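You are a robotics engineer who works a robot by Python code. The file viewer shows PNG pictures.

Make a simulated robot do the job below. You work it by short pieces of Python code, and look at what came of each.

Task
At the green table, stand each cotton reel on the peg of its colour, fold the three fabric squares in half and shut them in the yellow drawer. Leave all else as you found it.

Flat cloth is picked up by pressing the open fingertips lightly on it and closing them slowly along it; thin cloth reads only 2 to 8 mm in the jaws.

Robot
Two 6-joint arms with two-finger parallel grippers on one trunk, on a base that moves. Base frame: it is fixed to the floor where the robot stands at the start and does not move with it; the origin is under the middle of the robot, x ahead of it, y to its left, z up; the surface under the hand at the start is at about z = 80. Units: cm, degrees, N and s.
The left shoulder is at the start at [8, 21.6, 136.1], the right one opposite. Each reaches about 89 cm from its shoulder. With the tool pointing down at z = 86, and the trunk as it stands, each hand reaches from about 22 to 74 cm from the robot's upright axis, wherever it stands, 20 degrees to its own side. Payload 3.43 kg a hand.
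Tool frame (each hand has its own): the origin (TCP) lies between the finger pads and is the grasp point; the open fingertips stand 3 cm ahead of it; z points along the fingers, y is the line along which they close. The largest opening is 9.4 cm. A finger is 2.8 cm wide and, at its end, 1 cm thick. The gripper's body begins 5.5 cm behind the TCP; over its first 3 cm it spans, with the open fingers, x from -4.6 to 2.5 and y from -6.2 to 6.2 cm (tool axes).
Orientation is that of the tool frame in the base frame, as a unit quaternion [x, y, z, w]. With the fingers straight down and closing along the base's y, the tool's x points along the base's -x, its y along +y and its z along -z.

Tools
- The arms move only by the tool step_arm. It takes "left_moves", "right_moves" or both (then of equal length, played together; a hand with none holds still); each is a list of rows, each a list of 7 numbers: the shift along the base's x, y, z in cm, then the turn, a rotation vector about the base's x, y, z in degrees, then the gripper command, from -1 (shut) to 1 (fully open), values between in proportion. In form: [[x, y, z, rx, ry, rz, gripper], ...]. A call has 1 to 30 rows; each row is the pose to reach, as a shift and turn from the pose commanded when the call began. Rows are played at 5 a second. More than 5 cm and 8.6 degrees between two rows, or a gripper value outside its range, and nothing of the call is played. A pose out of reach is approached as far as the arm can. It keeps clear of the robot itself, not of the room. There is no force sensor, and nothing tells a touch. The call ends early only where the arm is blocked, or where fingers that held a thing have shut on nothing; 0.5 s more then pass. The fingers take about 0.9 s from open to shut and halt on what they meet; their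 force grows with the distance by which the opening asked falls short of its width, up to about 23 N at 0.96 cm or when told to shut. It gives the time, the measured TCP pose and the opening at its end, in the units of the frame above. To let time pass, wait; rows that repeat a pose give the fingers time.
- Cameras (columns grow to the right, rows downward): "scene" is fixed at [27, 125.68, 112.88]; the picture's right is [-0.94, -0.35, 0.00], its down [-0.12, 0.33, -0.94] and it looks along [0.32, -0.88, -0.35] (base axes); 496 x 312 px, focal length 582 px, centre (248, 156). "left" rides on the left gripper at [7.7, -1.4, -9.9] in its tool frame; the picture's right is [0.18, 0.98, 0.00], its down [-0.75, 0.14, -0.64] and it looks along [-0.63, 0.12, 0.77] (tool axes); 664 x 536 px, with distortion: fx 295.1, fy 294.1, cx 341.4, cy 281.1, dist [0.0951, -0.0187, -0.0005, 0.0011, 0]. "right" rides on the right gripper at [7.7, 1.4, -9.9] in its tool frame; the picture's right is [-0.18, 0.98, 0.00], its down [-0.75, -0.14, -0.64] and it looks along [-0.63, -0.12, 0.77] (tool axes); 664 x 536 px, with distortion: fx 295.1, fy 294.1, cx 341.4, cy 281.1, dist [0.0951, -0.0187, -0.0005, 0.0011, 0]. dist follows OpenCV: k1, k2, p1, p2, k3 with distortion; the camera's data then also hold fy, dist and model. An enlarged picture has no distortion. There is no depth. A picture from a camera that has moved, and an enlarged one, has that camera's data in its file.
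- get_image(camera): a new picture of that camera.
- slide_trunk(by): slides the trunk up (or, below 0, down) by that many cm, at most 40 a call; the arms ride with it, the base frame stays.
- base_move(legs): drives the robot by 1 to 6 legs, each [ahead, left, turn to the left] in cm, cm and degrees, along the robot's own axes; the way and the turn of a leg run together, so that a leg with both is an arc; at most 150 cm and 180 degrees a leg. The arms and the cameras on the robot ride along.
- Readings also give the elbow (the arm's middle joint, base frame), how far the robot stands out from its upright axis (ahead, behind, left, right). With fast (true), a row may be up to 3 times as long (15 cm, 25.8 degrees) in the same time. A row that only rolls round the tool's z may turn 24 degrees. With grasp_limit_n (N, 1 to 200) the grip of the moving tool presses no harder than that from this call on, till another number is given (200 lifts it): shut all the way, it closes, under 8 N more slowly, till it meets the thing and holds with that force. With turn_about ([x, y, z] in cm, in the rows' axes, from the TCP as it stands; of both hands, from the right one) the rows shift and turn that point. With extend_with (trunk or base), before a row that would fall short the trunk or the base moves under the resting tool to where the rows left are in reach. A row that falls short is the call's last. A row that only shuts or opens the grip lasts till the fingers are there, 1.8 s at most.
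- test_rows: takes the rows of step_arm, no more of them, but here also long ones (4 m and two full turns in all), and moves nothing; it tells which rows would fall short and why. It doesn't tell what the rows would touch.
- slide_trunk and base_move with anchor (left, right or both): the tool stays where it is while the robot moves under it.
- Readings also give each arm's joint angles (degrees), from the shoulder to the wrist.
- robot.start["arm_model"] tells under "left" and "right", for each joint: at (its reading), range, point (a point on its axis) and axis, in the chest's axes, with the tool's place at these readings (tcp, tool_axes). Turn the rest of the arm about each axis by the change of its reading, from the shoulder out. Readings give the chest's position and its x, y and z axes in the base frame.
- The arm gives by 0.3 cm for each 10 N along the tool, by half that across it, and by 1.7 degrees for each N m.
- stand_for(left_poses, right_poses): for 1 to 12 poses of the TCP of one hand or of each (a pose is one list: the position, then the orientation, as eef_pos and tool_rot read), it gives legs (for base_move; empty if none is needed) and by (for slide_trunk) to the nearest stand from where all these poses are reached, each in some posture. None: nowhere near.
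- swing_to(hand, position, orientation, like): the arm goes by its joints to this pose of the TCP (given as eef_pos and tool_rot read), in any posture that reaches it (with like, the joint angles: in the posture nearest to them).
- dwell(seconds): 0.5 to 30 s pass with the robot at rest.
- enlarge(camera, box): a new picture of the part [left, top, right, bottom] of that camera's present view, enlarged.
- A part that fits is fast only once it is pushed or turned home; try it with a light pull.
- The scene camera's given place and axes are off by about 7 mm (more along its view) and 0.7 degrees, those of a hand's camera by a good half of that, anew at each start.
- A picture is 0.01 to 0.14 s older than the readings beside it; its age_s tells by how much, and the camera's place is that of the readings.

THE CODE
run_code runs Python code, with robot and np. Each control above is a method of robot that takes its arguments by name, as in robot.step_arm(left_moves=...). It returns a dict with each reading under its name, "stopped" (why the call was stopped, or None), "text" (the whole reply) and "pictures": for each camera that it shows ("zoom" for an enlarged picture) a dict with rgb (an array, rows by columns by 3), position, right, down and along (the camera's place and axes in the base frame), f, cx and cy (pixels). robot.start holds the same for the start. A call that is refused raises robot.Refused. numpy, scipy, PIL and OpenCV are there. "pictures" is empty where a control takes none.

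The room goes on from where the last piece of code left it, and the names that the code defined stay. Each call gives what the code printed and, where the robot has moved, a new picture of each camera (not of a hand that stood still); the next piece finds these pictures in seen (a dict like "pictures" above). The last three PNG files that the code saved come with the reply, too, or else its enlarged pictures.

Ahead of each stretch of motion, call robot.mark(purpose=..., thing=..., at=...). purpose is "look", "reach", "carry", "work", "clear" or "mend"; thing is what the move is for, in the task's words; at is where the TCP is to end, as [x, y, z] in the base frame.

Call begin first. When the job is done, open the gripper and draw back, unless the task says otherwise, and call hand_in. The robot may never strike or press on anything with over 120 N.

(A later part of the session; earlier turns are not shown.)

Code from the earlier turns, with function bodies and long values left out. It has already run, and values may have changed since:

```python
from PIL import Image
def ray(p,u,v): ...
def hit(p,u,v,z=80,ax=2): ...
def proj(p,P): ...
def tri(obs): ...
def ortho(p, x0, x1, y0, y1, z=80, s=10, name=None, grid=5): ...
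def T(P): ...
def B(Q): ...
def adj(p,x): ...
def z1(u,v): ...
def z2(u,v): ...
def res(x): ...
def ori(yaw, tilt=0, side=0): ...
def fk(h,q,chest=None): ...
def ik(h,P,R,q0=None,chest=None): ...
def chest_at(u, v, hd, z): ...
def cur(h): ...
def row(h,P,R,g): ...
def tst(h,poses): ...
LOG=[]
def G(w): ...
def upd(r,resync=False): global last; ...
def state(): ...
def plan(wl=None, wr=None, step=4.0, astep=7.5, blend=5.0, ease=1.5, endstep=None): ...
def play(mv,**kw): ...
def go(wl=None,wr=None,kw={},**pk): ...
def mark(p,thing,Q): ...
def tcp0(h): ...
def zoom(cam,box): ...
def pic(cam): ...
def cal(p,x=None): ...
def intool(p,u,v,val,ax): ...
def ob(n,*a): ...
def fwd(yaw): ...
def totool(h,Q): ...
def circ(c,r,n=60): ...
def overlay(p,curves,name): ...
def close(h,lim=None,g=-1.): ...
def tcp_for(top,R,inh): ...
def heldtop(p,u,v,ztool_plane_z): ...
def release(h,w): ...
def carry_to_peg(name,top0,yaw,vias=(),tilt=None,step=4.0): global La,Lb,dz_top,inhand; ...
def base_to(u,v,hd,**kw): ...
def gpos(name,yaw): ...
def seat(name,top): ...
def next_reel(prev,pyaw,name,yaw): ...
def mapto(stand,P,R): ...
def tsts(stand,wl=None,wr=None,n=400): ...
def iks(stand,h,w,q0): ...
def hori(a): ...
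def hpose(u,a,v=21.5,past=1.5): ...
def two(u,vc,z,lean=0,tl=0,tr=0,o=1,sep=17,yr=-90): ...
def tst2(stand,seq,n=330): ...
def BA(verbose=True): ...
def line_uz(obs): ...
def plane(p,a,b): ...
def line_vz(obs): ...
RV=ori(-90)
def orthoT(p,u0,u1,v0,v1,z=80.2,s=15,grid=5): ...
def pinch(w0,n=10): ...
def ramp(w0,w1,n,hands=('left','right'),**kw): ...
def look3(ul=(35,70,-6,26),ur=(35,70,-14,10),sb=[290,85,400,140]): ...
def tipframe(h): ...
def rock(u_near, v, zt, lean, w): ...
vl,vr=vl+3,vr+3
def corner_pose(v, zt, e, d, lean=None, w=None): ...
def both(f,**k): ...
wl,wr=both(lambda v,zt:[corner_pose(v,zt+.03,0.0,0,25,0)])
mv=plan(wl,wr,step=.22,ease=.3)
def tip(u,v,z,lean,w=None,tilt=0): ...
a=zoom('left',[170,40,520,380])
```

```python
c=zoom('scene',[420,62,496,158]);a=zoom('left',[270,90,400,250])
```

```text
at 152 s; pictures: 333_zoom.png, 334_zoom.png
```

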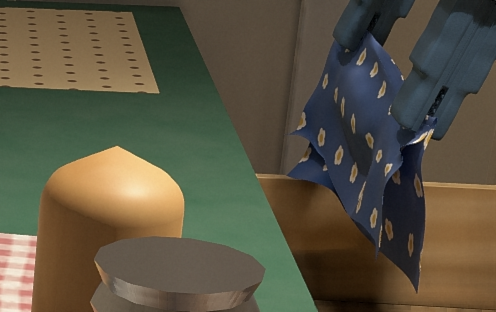

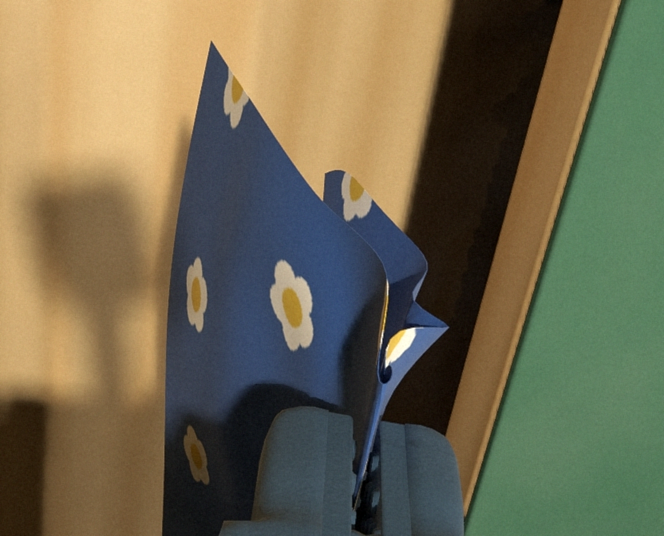

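```python
for n,pa,pc in(('near corner',(211,41),(417,293)),('far corner',(327,172),(377,257))):
    P,e=tri([(cal(a),*pa),(cal(c),*pc)]);print(n,T(P),e)
vl,vr=vl+2.7,vr+2.7
mark('carry','blue fabric square',tip(32.3,vl,79.6,20)[0])
go([tip(30.5,vl,86,20),tip(32.3,vl,79.6,20)],[tip(30.5,vr,86,20),tip(32.3,vr,79.6,20)],step=1.2,blend=2,ease=1.5);state()
c=zoom('scene',[400,85,496,190]);a=zoom('left',[200,60,480,340])
```

```text
near corner [29.09 22.08 78.26] [0.14, 0.14]
far corner [30.98 20.58 79.56] [0.13, 0.13]
left T [31.21 20.9  82.38] w 0.19 off cmd [-0.06  0.04 -0.04] 0.1 q [-34.6, -11.2, 0.0, 118.5, -11.0, -90.6, -57.7]
right T [31.28  3.35 82.35] w 0.19 off cmd [ 0.01 -0.   -0.07] 0.2 q [-22.7, -16.2, 0.0, 122.7, -7.5, -88.2, 112.1]
t 154.1 chest T [ -6.79  15.   131.98] stopped None
at 154 s; pictures: scene, right, left, 337_zoom.png, 338_zoom.png
```

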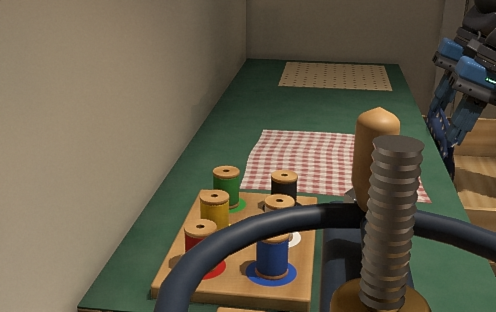

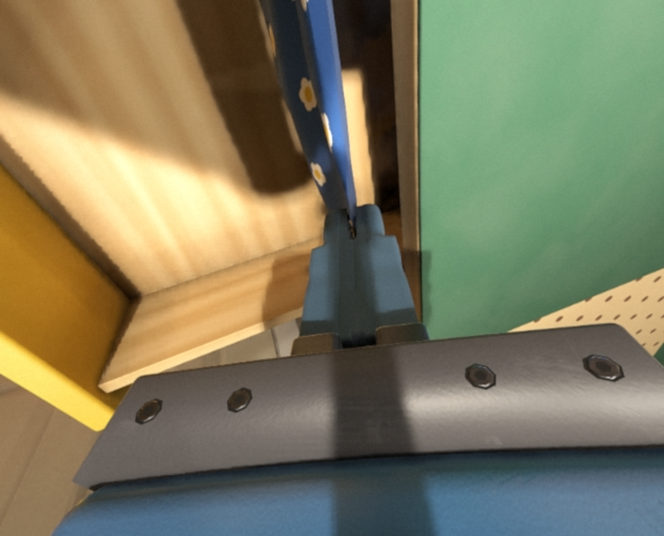

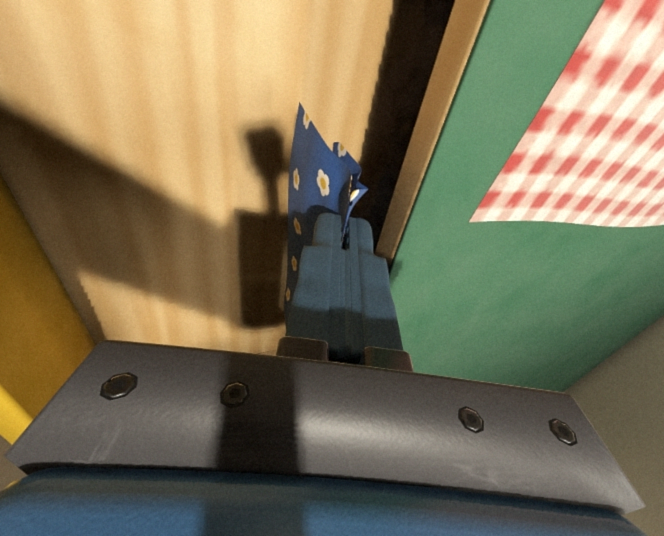

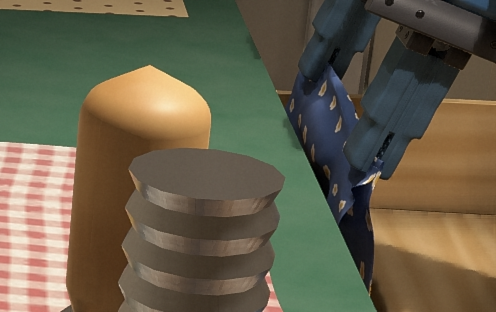

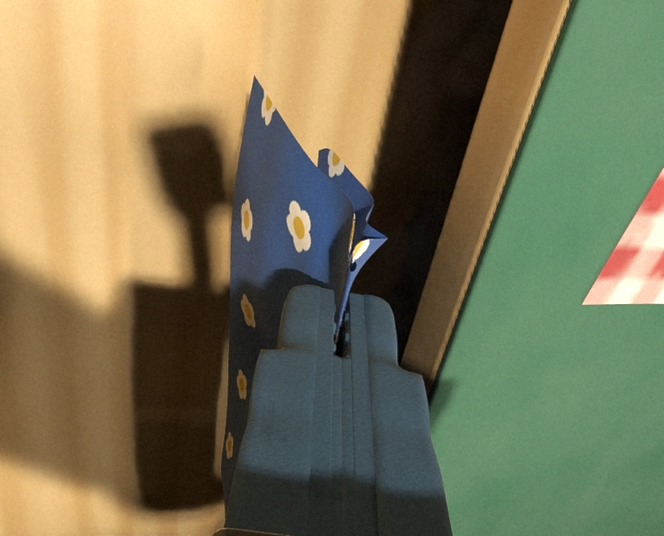

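```python
def laypath(pts,vl,vr): return [tip(u,vl,z,l) for u,z,l in pts],[tip(u,vr,z,l) for u,z,l in pts]
pts=[(32.2,77.4,20),(29.6,76.0,19),(27.0,73.8,16),(24.8,71.7,13),(23.0,70.1,10)]
wl,wr=laypath(pts,vl,vr);mark('carry','blue fabric square',wl[-1][0])
go(wl,wr,step=1.0,blend=1.5,ease=1.5);state()
def look2(ul=(12,42,-3,34),ur=(12,42,-6,16),z=68.8,sb=[410,95,496,215]):
    Lq=robot.get_image(camera='left')['pictures']['left'];Lq['cam']='left';Lq['tcp']=cur('left')
    Rq=robot.get_image(camera='right')['pictures']['right'];Rq['cam']='right';Rq['tcp']=cur('right')
    Image.fromarray(np.hstack([orthoT(Lq,*ul,s=18,z=z),orthoT(Rq,*ur,s=18,z=z)])).save('a.png')
    c=zoom('scene',sb);Image.fromarray(c['rgb']).save('c.png');return Lq,Rq,c
_=look2()
```

```text
left T [22.47 20.83 73.01] w 0.19 off cmd [-0.   -0.02 -0.04] 0.37 q [-42.1, -18.3, 0.0, 109.2, -6.9, -83.6, -48.0]
right T [22.53  3.32 72.99] w 0.19 off cmd [ 0.05 -0.03 -0.06] 0.14 q [-28.8, -24.3, 0.0, 113.3, -5.0, -80.2, 119.7]
t 157.6 chest T [ -6.79  15.01 131.98] stopped None
at 158 s; pictures: scene, right, left, a.png, c.png
```

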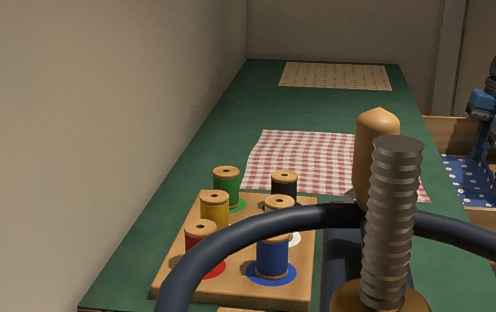

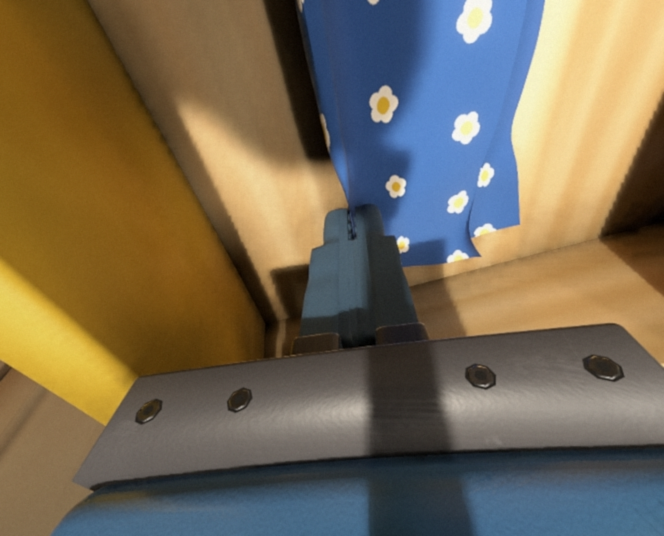

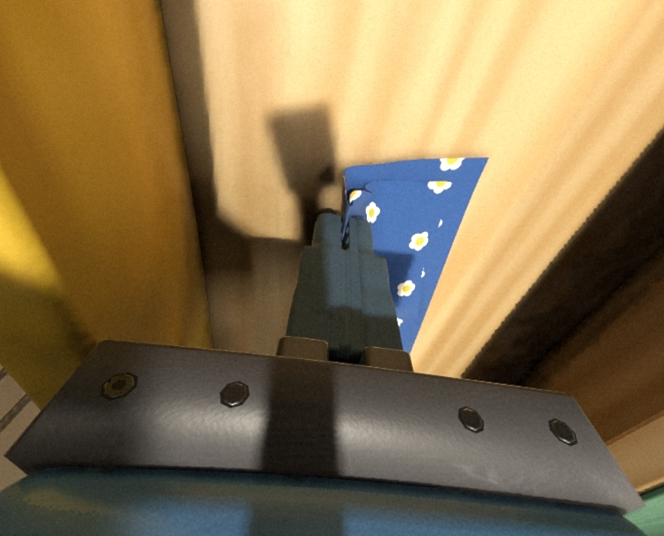

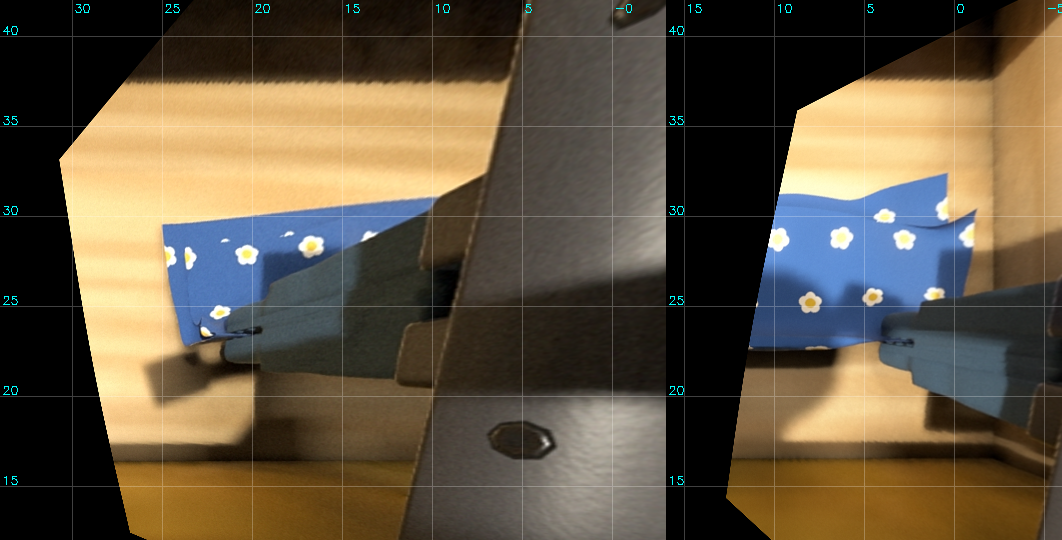

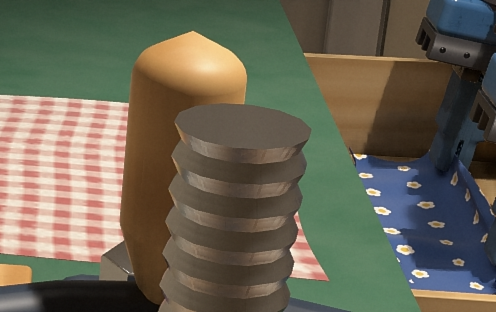

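```python
wl,wr=laypath([(22.2,70.3,8),(22.2,76,8)],vl,vr)
mark('clear','blue fabric square',wl[-1][0])
wl=[(wl[0][0],wl[0][1],2.0)];wr=[(wr[0][0],wr[0][1],2.0)]
go(wl,wr,step=.4,ease=.5)
wl=[tip(22.2,vl,76,8,2.0),tip(27,vl+4.5,82.5,12,5)];wr=[tip(22.2,vr,76,8,2.0),tip(27,vr+4.5,82.5,12,5)]
go(wl,wr,step=3,blend=3);state()
_=look2()
```

```text
left T [26.38 25.37 85.43] w 5.02 off cmd [ 0.    0.02 -0.  ] 0.27 q [-28.4, -16.4, 0.0, 130.0, -5.6, -102.9, -63.9]
right T [26.43  7.86 85.41] w 4.97 off cmd [ 0.06  0.01 -0.02] 0.22 q [-34.2, -14.0, 0.0, 128.0, -7.0, -104.2, 122.4]
t 160.7 chest T [ -6.8   15.   131.98] stopped None
at 161 s; pictures: scene, right, left, a.png, c.png
```

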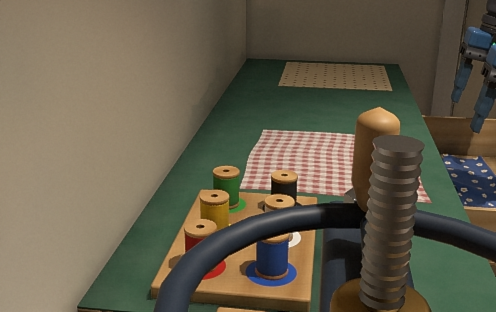

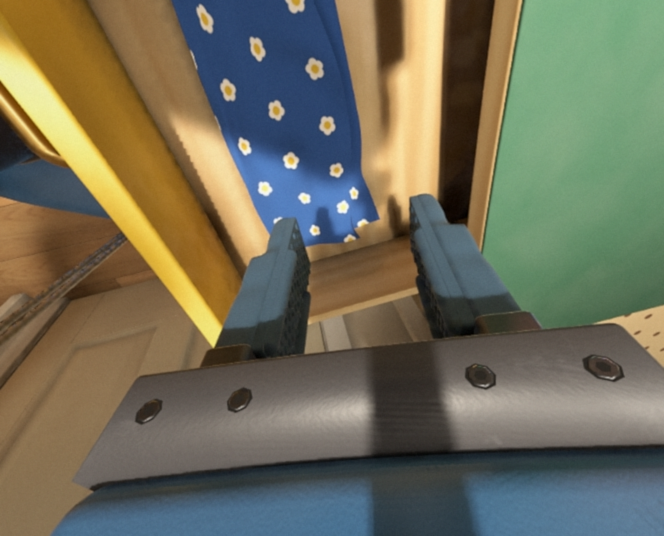

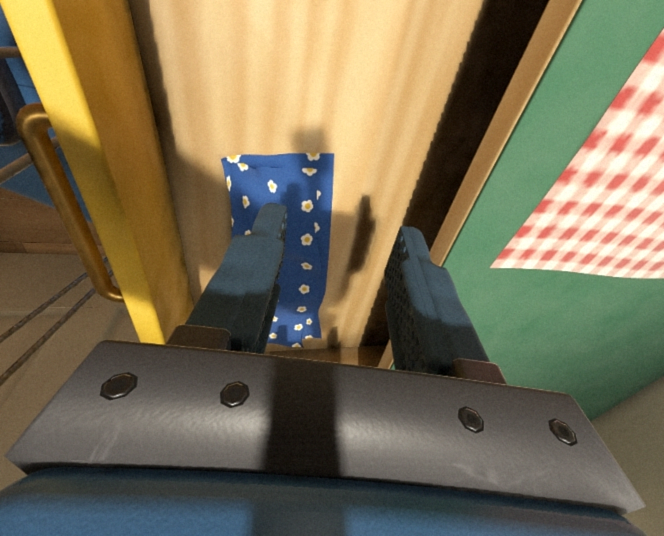

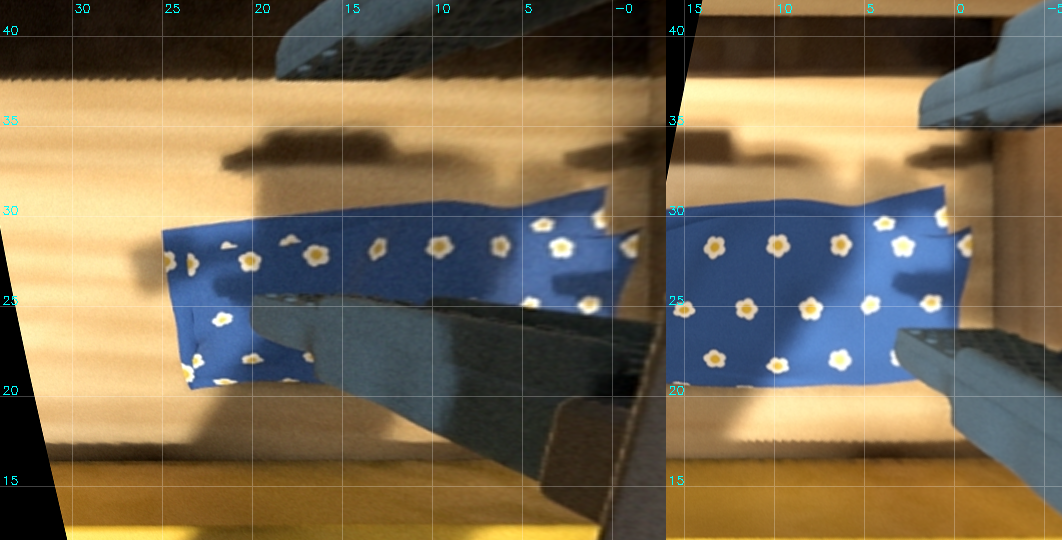

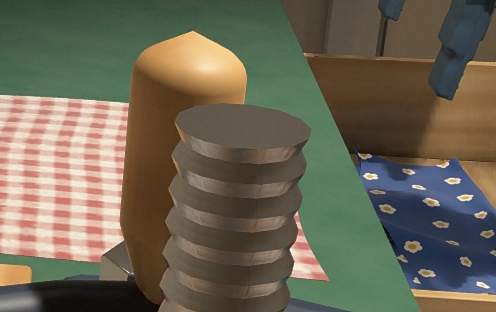

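```python
gl,gr=np.array([51.8,43.1,0]),np.array([51.67,25.6,0])
Z=lambda z:np.array([0,0,z])
mark('reach','checked fabric square',gl+Z(83))
go([((38,34,88.3),ori(-90,0,8),9.4),(gl+Z(87),RV,9.4),(gl+Z(84.6),RV,9.4)],[((38,16.5,88.3),ori(-90,0,8),9.4),(gr+Z(87),RV,9.4),(gr+Z(84.6),RV,9.4)],step=3.5,blend=[8,2.5]);state()
Lq,Rq,c0=look3(ul=(35,70,20,54),ur=(35,70,15,37),sb=[235,100,435,210])
```

```text
left T [51.8  43.09 84.54] w 9.38 off cmd [-0.   -0.01 -0.06] 0.11 q [6.8, 26.5, 0.0, 77.1, -0.1, -103.7, -97.3]
right T [51.67 25.57 84.53] w 9.31 off cmd [ 0.   -0.03 -0.07] 0.31 q [-32.2, 44.3, 0.0, 45.9, -0.2, -90.3, 122.8]
t 163.5 chest T [ -6.81  15.   131.99] stopped None
at 163 s; pictures: scene, right, left, a.png, c.png
```

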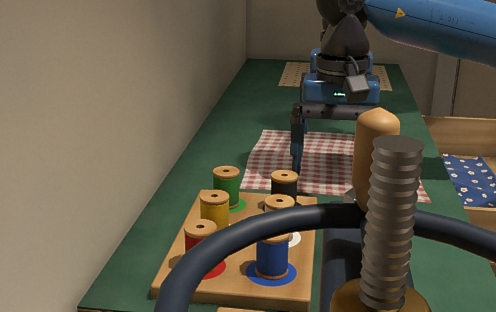

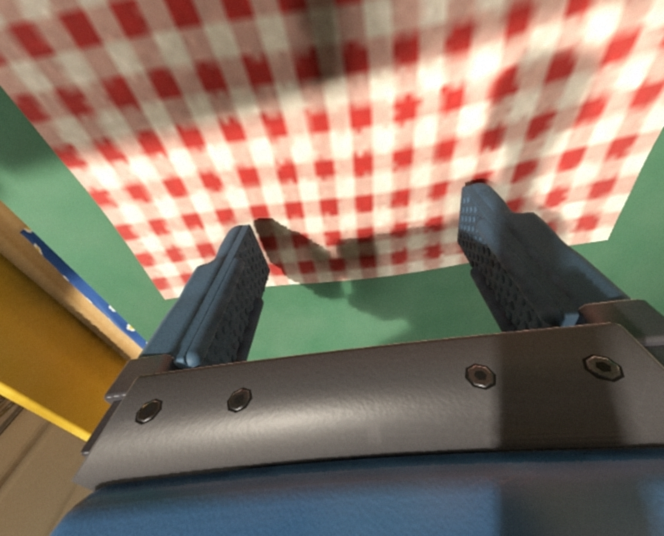

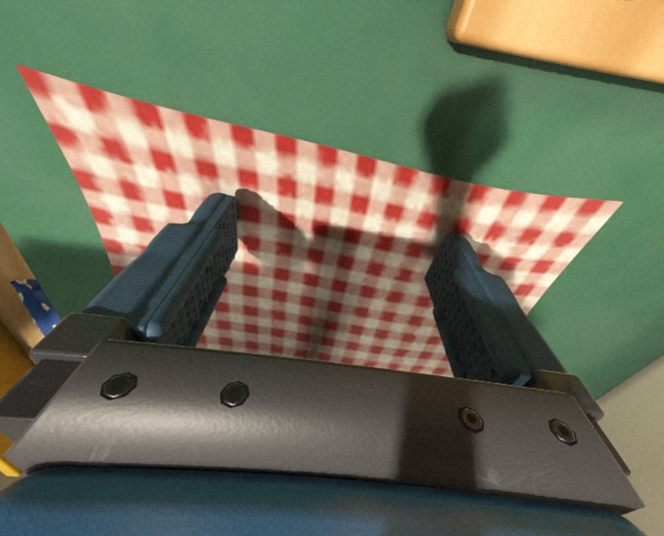

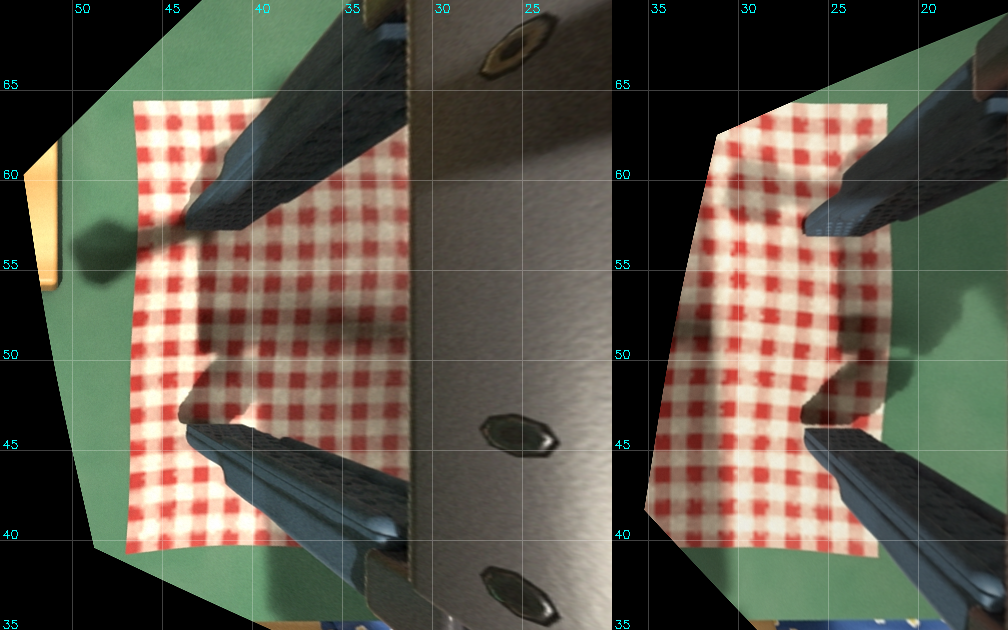

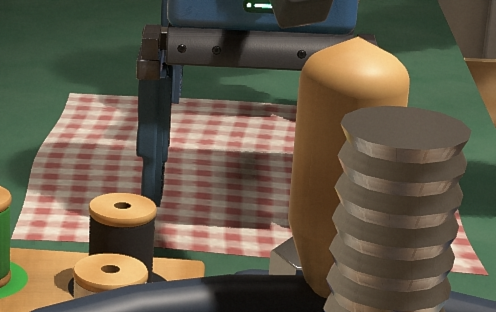

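```python
gl,gr=np.array([51.95,43.1,0]),np.array([51.85,25.6,0])
go([(gl+Z(83.0),RV,None)],[(gr+Z(83.04),RV,None)],step=.5,ease=1);state()
mark('work','checked fabric square',gl+Z(83))
ramp(9.4,8.2,3);state()
Lq,Rq,c0=look3(ul=(35,70,20,54),ur=(35,70,15,37),sb=[265,120,385,200])
```

```text
left T [51.91 43.12 83.1 ] w 9.36 off cmd [-0.04  0.02  0.1 ] 0.16 q [6.8, 26.4, 0.0, 74.4, -0.1, -100.9, -97.3]
right T [51.87 25.56 83.14] w 9.29 off cmd [ 0.02 -0.04  0.1 ] 0.35 q [-32.0, 45.5, 0.0, 41.1, -0.2, -86.6, 122.7]
t 164.7 chest T [ -6.88  14.98 132.  ] stopped None
left T [51.89 43.12 83.1 ] w 8.04 off cmd [-0.06  0.02  0.1 ] 0.16 q [6.8, 26.4, 0.0, 74.6, -0.1, -101.0, -97.2]
right T [51.89 25.58 83.14] w 8.16 off cmd [ 0.04 -0.02  0.1 ] 0.31 q [-32.0, 45.4, 0.0, 41.2, -0.1, -86.7, 122.6]
t 166.3 chest T [ -6.85  15.   131.99] stopped None
at 166 s; pictures: scene, right, left, a.png, c.png
```

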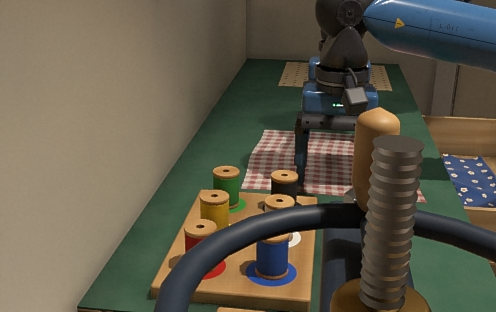

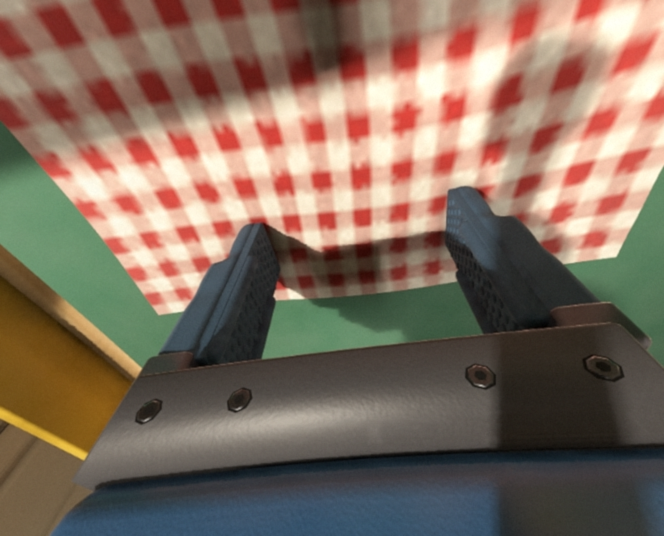

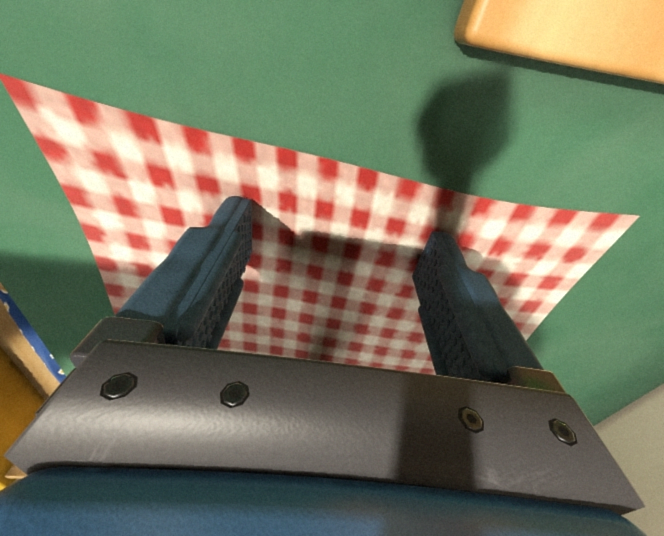

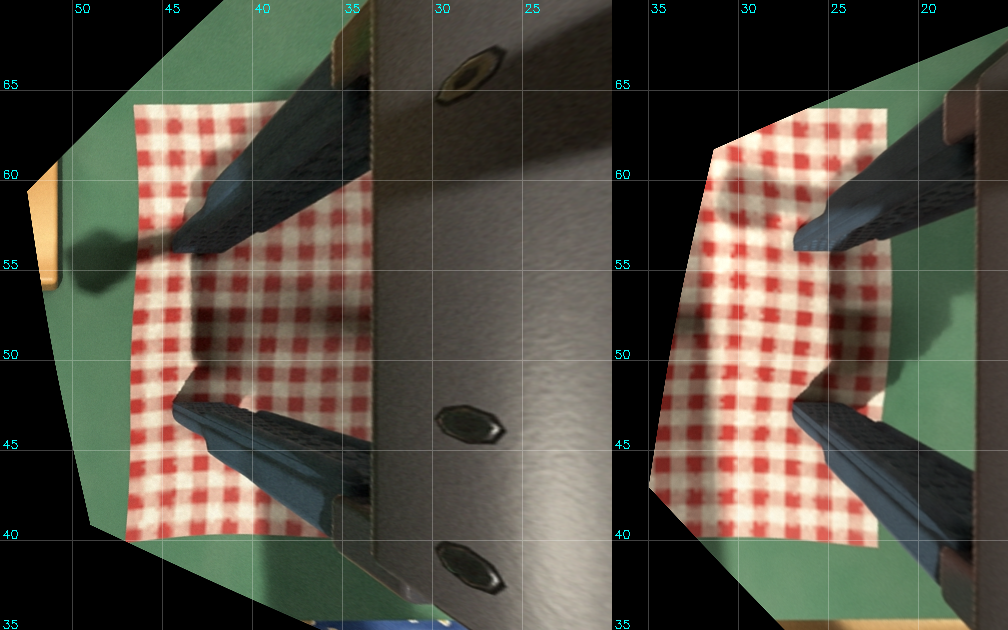

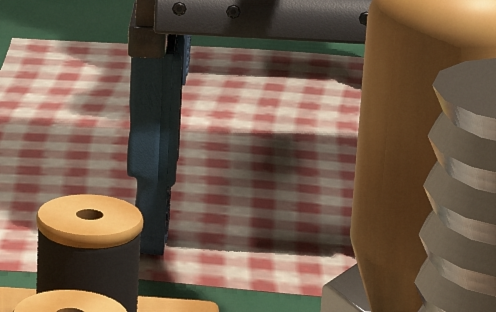

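```python
Ls=[p for k,p in LOG if k=='left'];Rs=[p for k,p in LOG if k=='right']
for p in Ls:p['cam']='left'
for p in Rs:p['cam']='right'
def prof(p,v0,v1):
    im=orthoT(p,38,66,v0,v1,s=40,grid=0).astype(float);g=im[...,1].mean(1)[::-1]
    from scipy.ndimage import gaussian_filter1d as gf
    from scipy.signal import find_peaks
    d=gf(g,6)-gf(g,40);k,_=find_peaks(-d,distance=30,prominence=5);return 38+(k+1)/40
for nm,S,v0,v1 in(('L',Ls,44.6,46.2),('R',Rs,27.2,29.5)):
    for p in S[-3:]: print(nm,prof(p,v0,v1))
c=zoom('scene',[280,170,360,200]);a=zoom('left',[220,120,480,260])
```

```text
at 166 s; pictures: 367_zoom.png, 368_zoom.png
```

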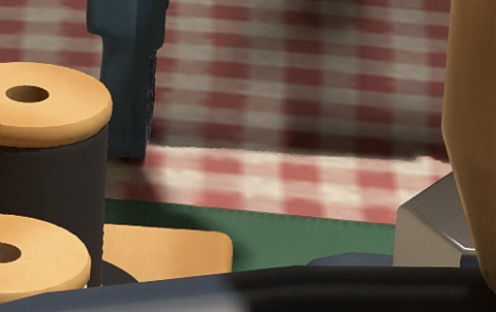

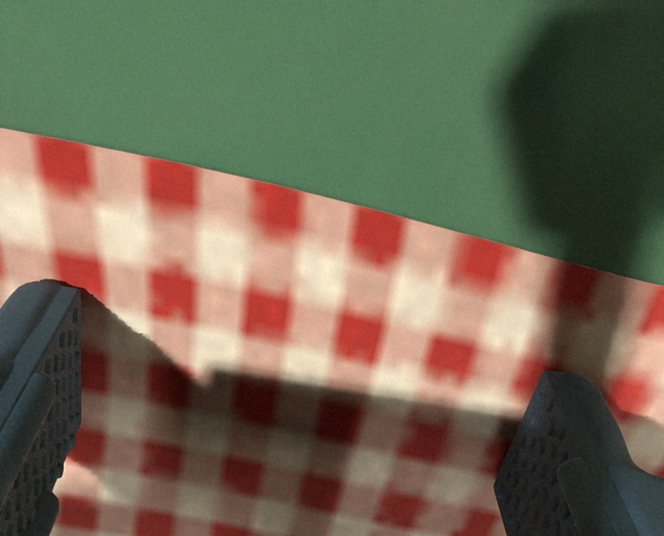

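```python
def prof(p,v0,v1):
    im=orthoT(p,38,66,v0,v1,s=40,grid=0).astype(float);g=im[...,1].mean(1)[::-1]
    from scipy.ndimage import gaussian_filter1d as gf
    from scipy.signal import find_peaks
    d=gf(g,6)-gf(g,40);k,_=find_peaks(-d,distance=30,prominence=5);return 38+(k+1)/40
print(prof(Lq,44.6,46.2));print(prof(Rq,27.2,29.5))
ramp(8.2,7.2,2);state()
Lq,Rq,c0=look3(ul=(35,70,20,54),ur=(35,70,15,37),sb=[265,120,385,200])
print(prof(Lq,44.6,46.2));print(prof(Rq,27.2,29.5))
```

```text
[38.67 40.5  42.23 44.02 45.83 47.55 49.17 50.8  52.48 54.2  56.1  57.45 59.35 61.17 62.95 64.53]
[39.95 42.35 44.17 45.9  47.55 49.27 50.88 52.5  54.27 55.92 57.73 59.45 61.23 63.67]
left T [51.87 43.11 83.1 ] w 7.01 off cmd [-0.08  0.01  0.1 ] 0.16 q [6.8, 26.3, 0.0, 74.7, -0.1, -101.0, -97.2]
right T [51.89 25.58 83.14] w 7.25 off cmd [ 0.04 -0.02  0.1 ] 0.31 q [-32.0, 45.4, 0.0, 41.3, -0.1, -86.7, 122.6]
t 167.5 chest T [ -6.85  15.   131.99] stopped None
[38.65 40.95 42.7  44.5  46.3  48.02 49.65 51.65 53.8  56.7  58.8  60.6  62.38 63.98]
[40.95 42.75 44.58 46.3  47.92 49.6  51.17 52.3  54.2  55.83 57.6  59.25 61.   63.67]
at 168 s; pictures: scene, right, left, a.png, c.png
```

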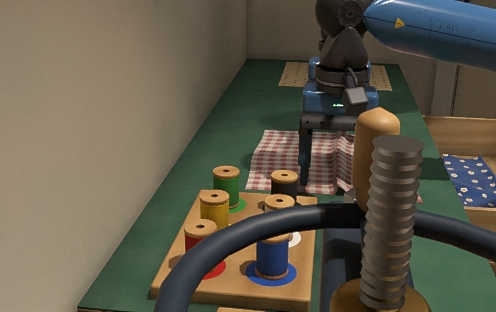

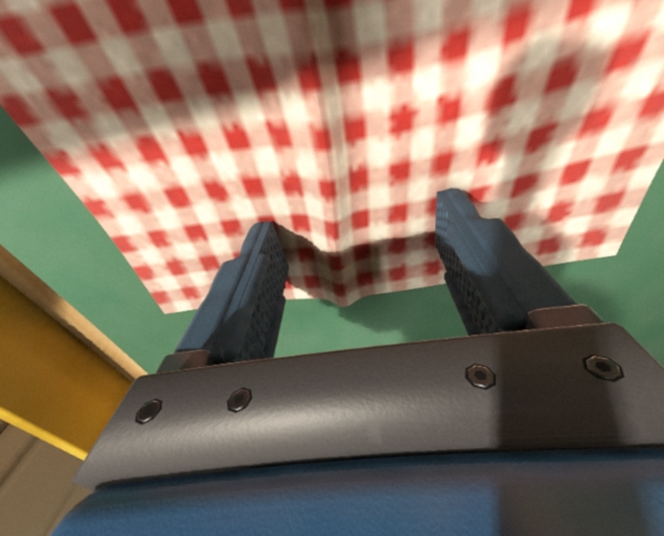

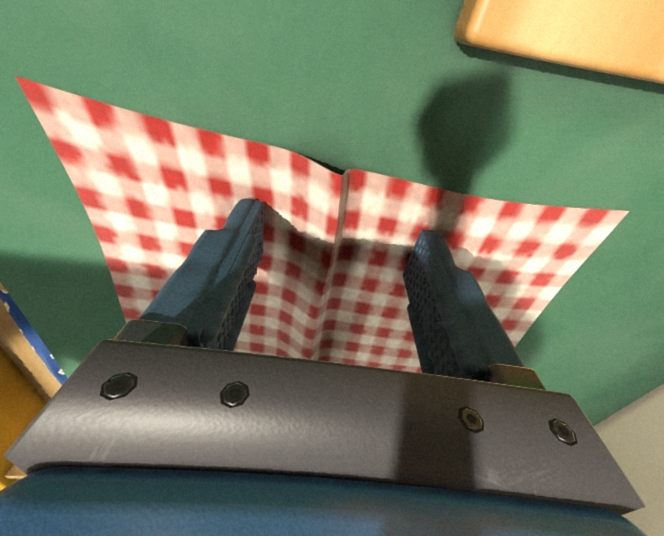

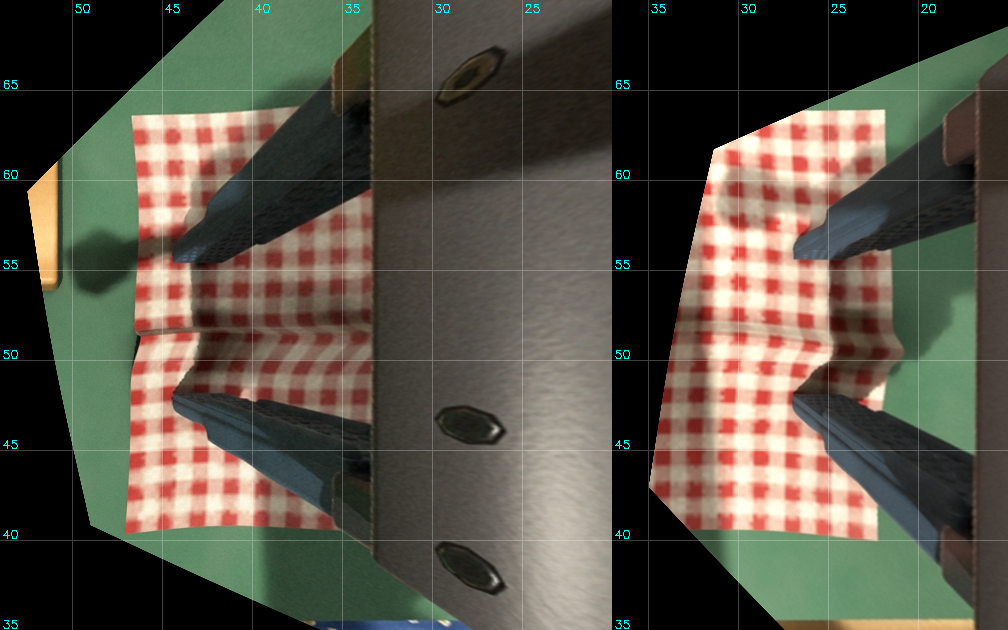

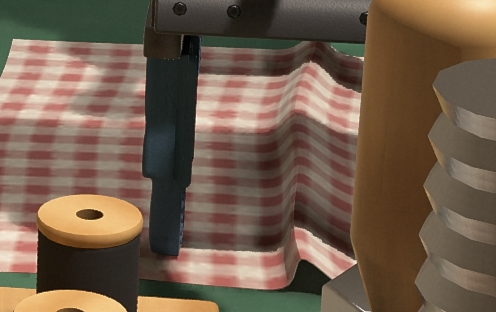

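```python
ramp(7.2,0,10);state()
Lq,Rq,c0=look3(ul=(35,70,20,54),ur=(35,70,15,37),sb=[265,110,385,200])
```

```text
left T [51.92 43.1  83.11] w 1.01 off cmd [-0.03  0.    0.11] 0.06 q [6.8, 26.4, 0.0, 74.5, 0.0, -101.0, -97.2]
right T [51.87 25.61 83.13] w 0.24 off cmd [0.02 0.01 0.09] 0.31 q [-32.0, 45.3, 0.0, 41.5, 0.0, -86.7, 122.6]
t 172.3 chest T [ -6.85  15.   131.99] stopped None
at 172 s; pictures: scene, right, left, a.png, c.png
```

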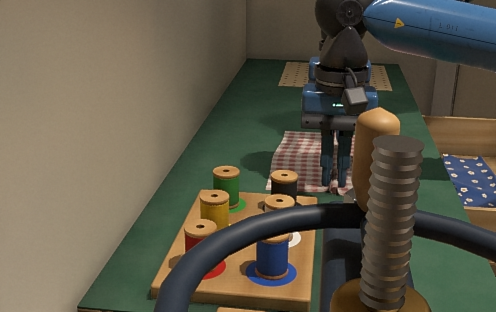

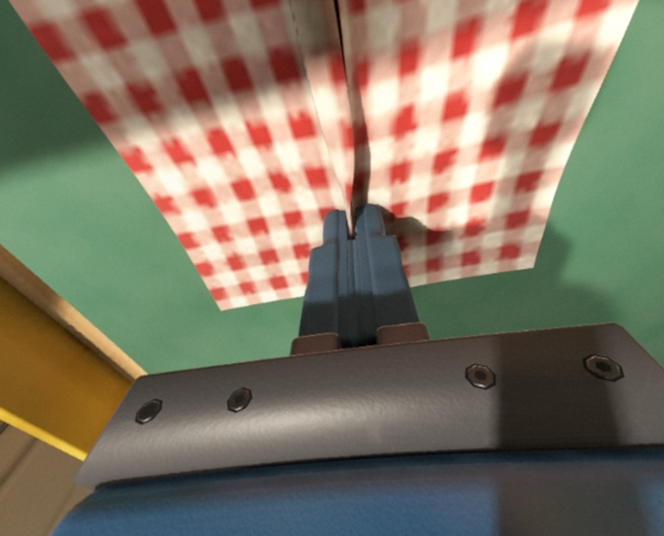

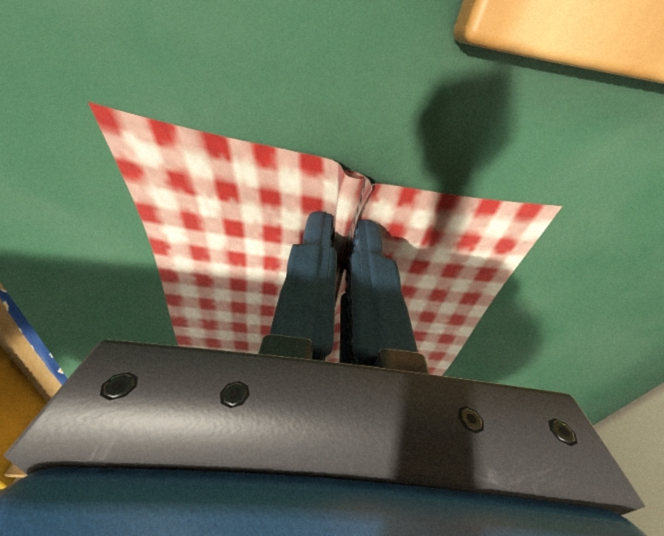

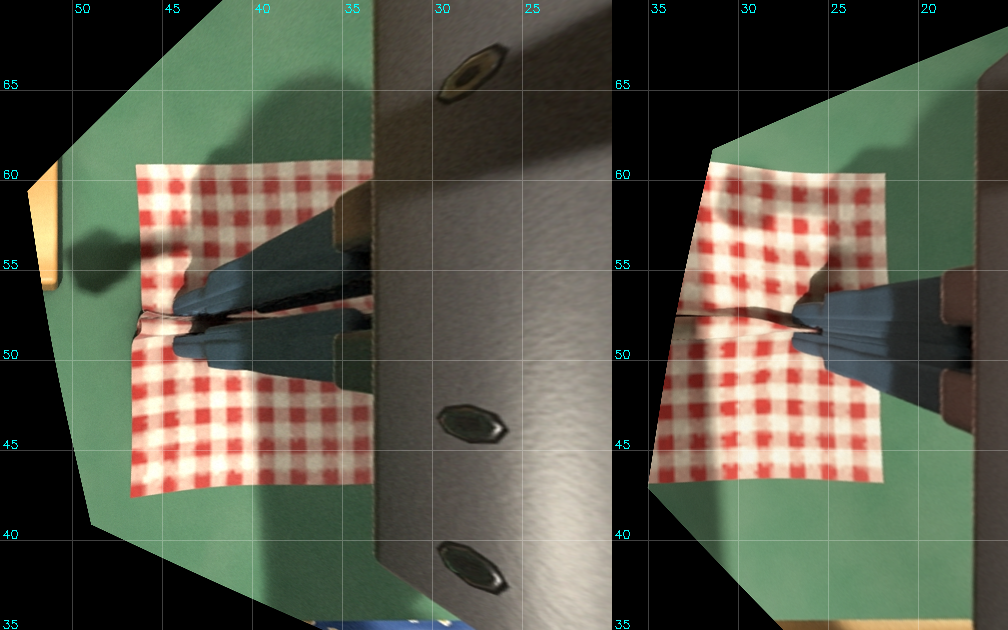

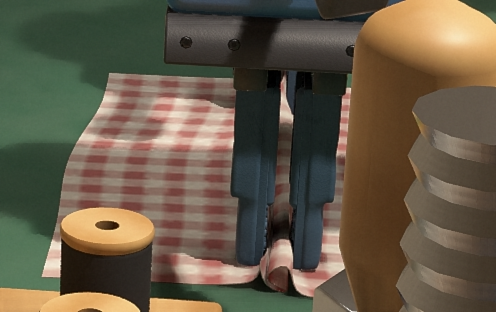

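```python
c=zoom('scene',[315,165,355,200]);a=zoom('left',[300,150,400,280]);b=zoom('right',[270,0,420,260])
```

```text
at 172 s; pictures: 379_zoom.png, 380_zoom.png, 381_zoom.png
```

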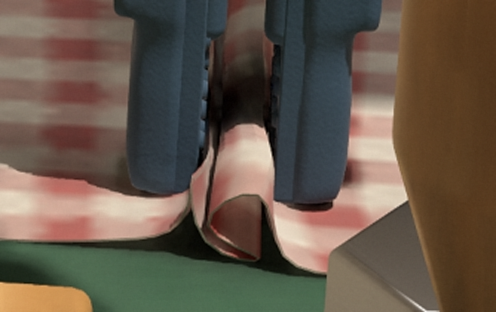

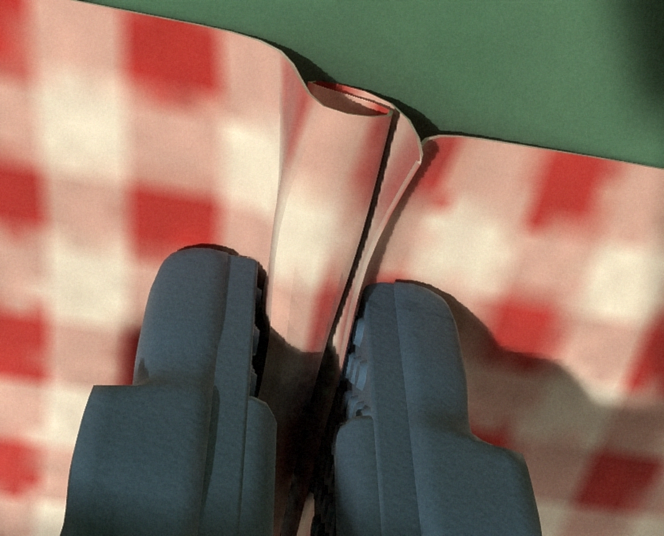

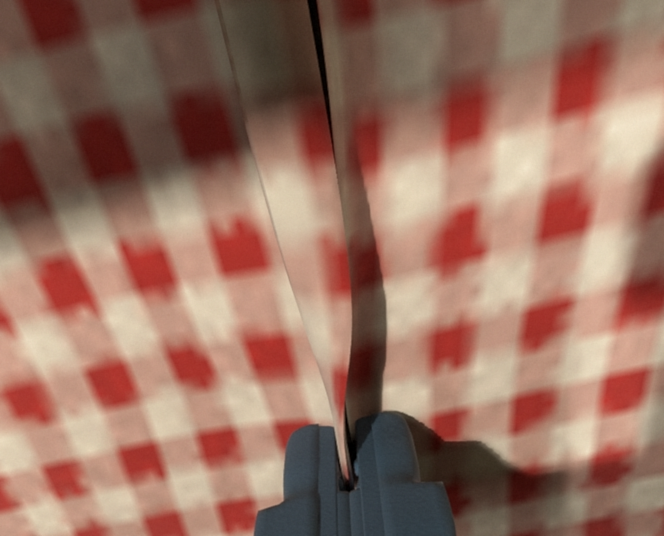

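```python
mark('mend','checked fabric square',gl+Z(83))
ramp(1.0,5.8,6);state()
Lq,Rq,c0=look3(ul=(35,70,20,54),ur=(35,70,15,37),sb=[295,115,365,200])
```

```text
left T [51.96 43.08 83.1 ] w 5.74 off cmd [ 0.01 -0.02  0.1 ] 0.17 q [6.8, 26.5, 0.0, 74.5, 0.0, -100.9, -97.1]
right T [51.82 25.6  83.14] w 5.74 off cmd [-0.03  0.    0.1 ] 0.28 q [-32.0, 45.2, 0.0, 41.6, 0.1, -86.8, 122.6]
t 175.3 chest T [ -6.85  15.02 131.99] stopped None
at 175 s; pictures: scene, right, left, a.png, c.png
```

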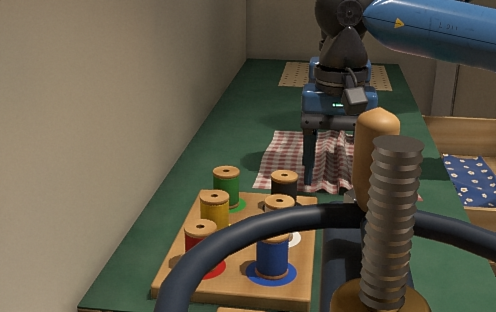

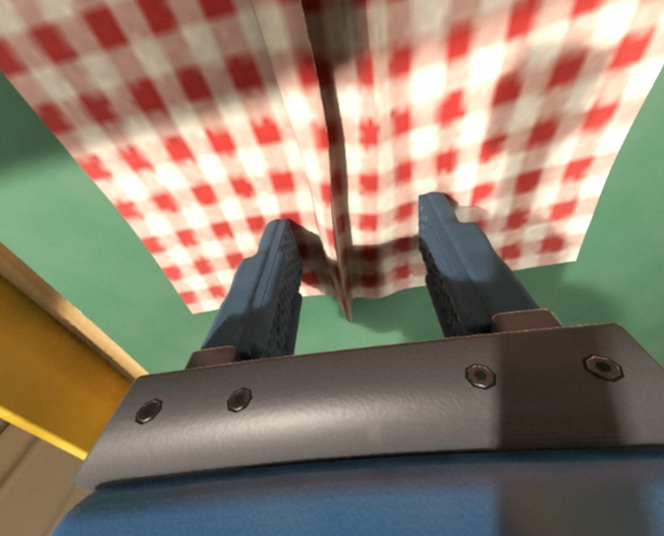

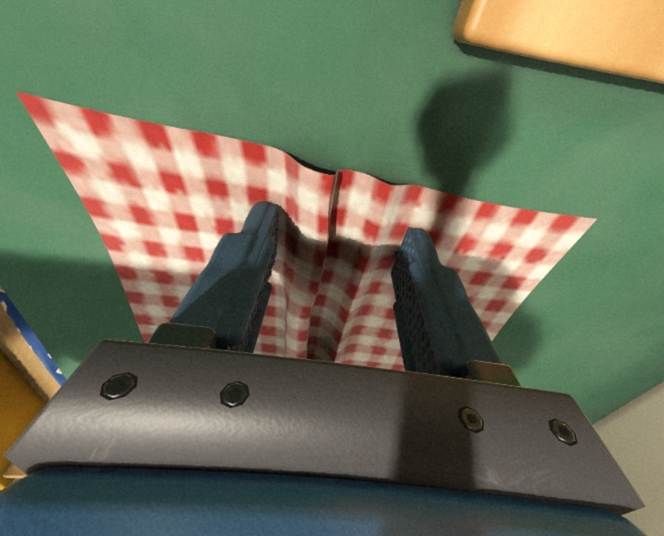

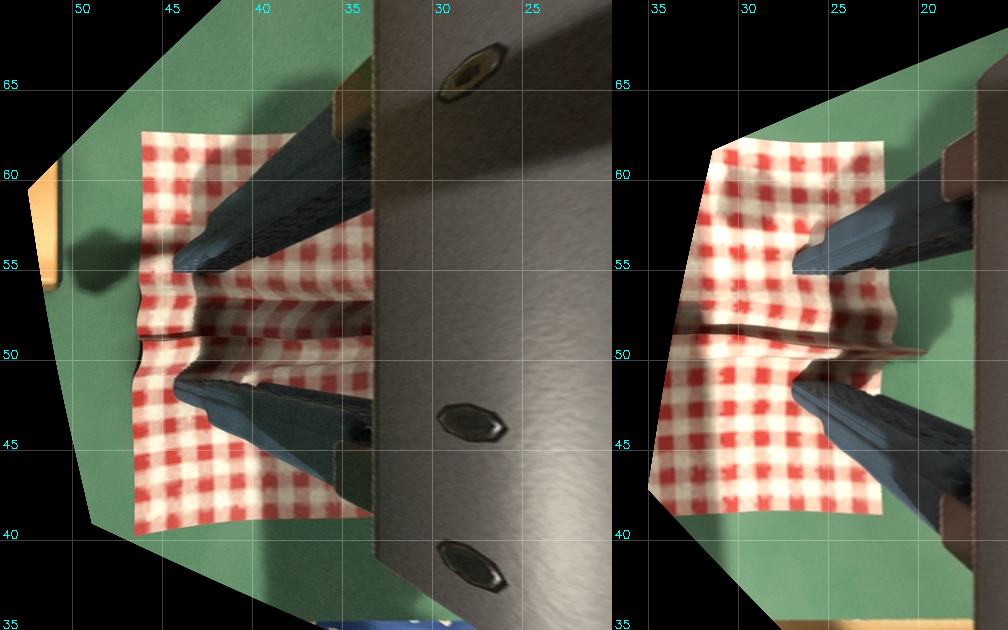

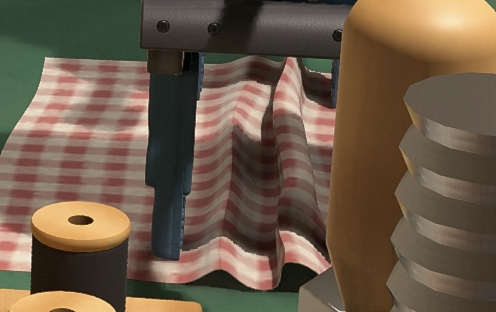

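```python
ramp(5.8,9.4,4);state()
Lq,Rq,c0=look3(ul=(35,70,20,54),ur=(35,70,15,37),sb=[285,115,375,200])
```

```text
left T [51.95 43.05 83.1 ] w 9.36 off cmd [ 0.   -0.05  0.1 ] 0.28 q [6.8, 26.4, 0.0, 74.5, -0.1, -100.9, -97.0]
right T [51.87 25.6  83.14] w 9.36 off cmd [0.02 0.   0.1 ] 0.19 q [-32.0, 45.3, 0.0, 41.5, 0.1, -86.7, 122.5]
t 177.3 chest T [ -6.83  14.99 131.99] stopped None
at 177 s; pictures: scene, right, left, a.png, c.png
```

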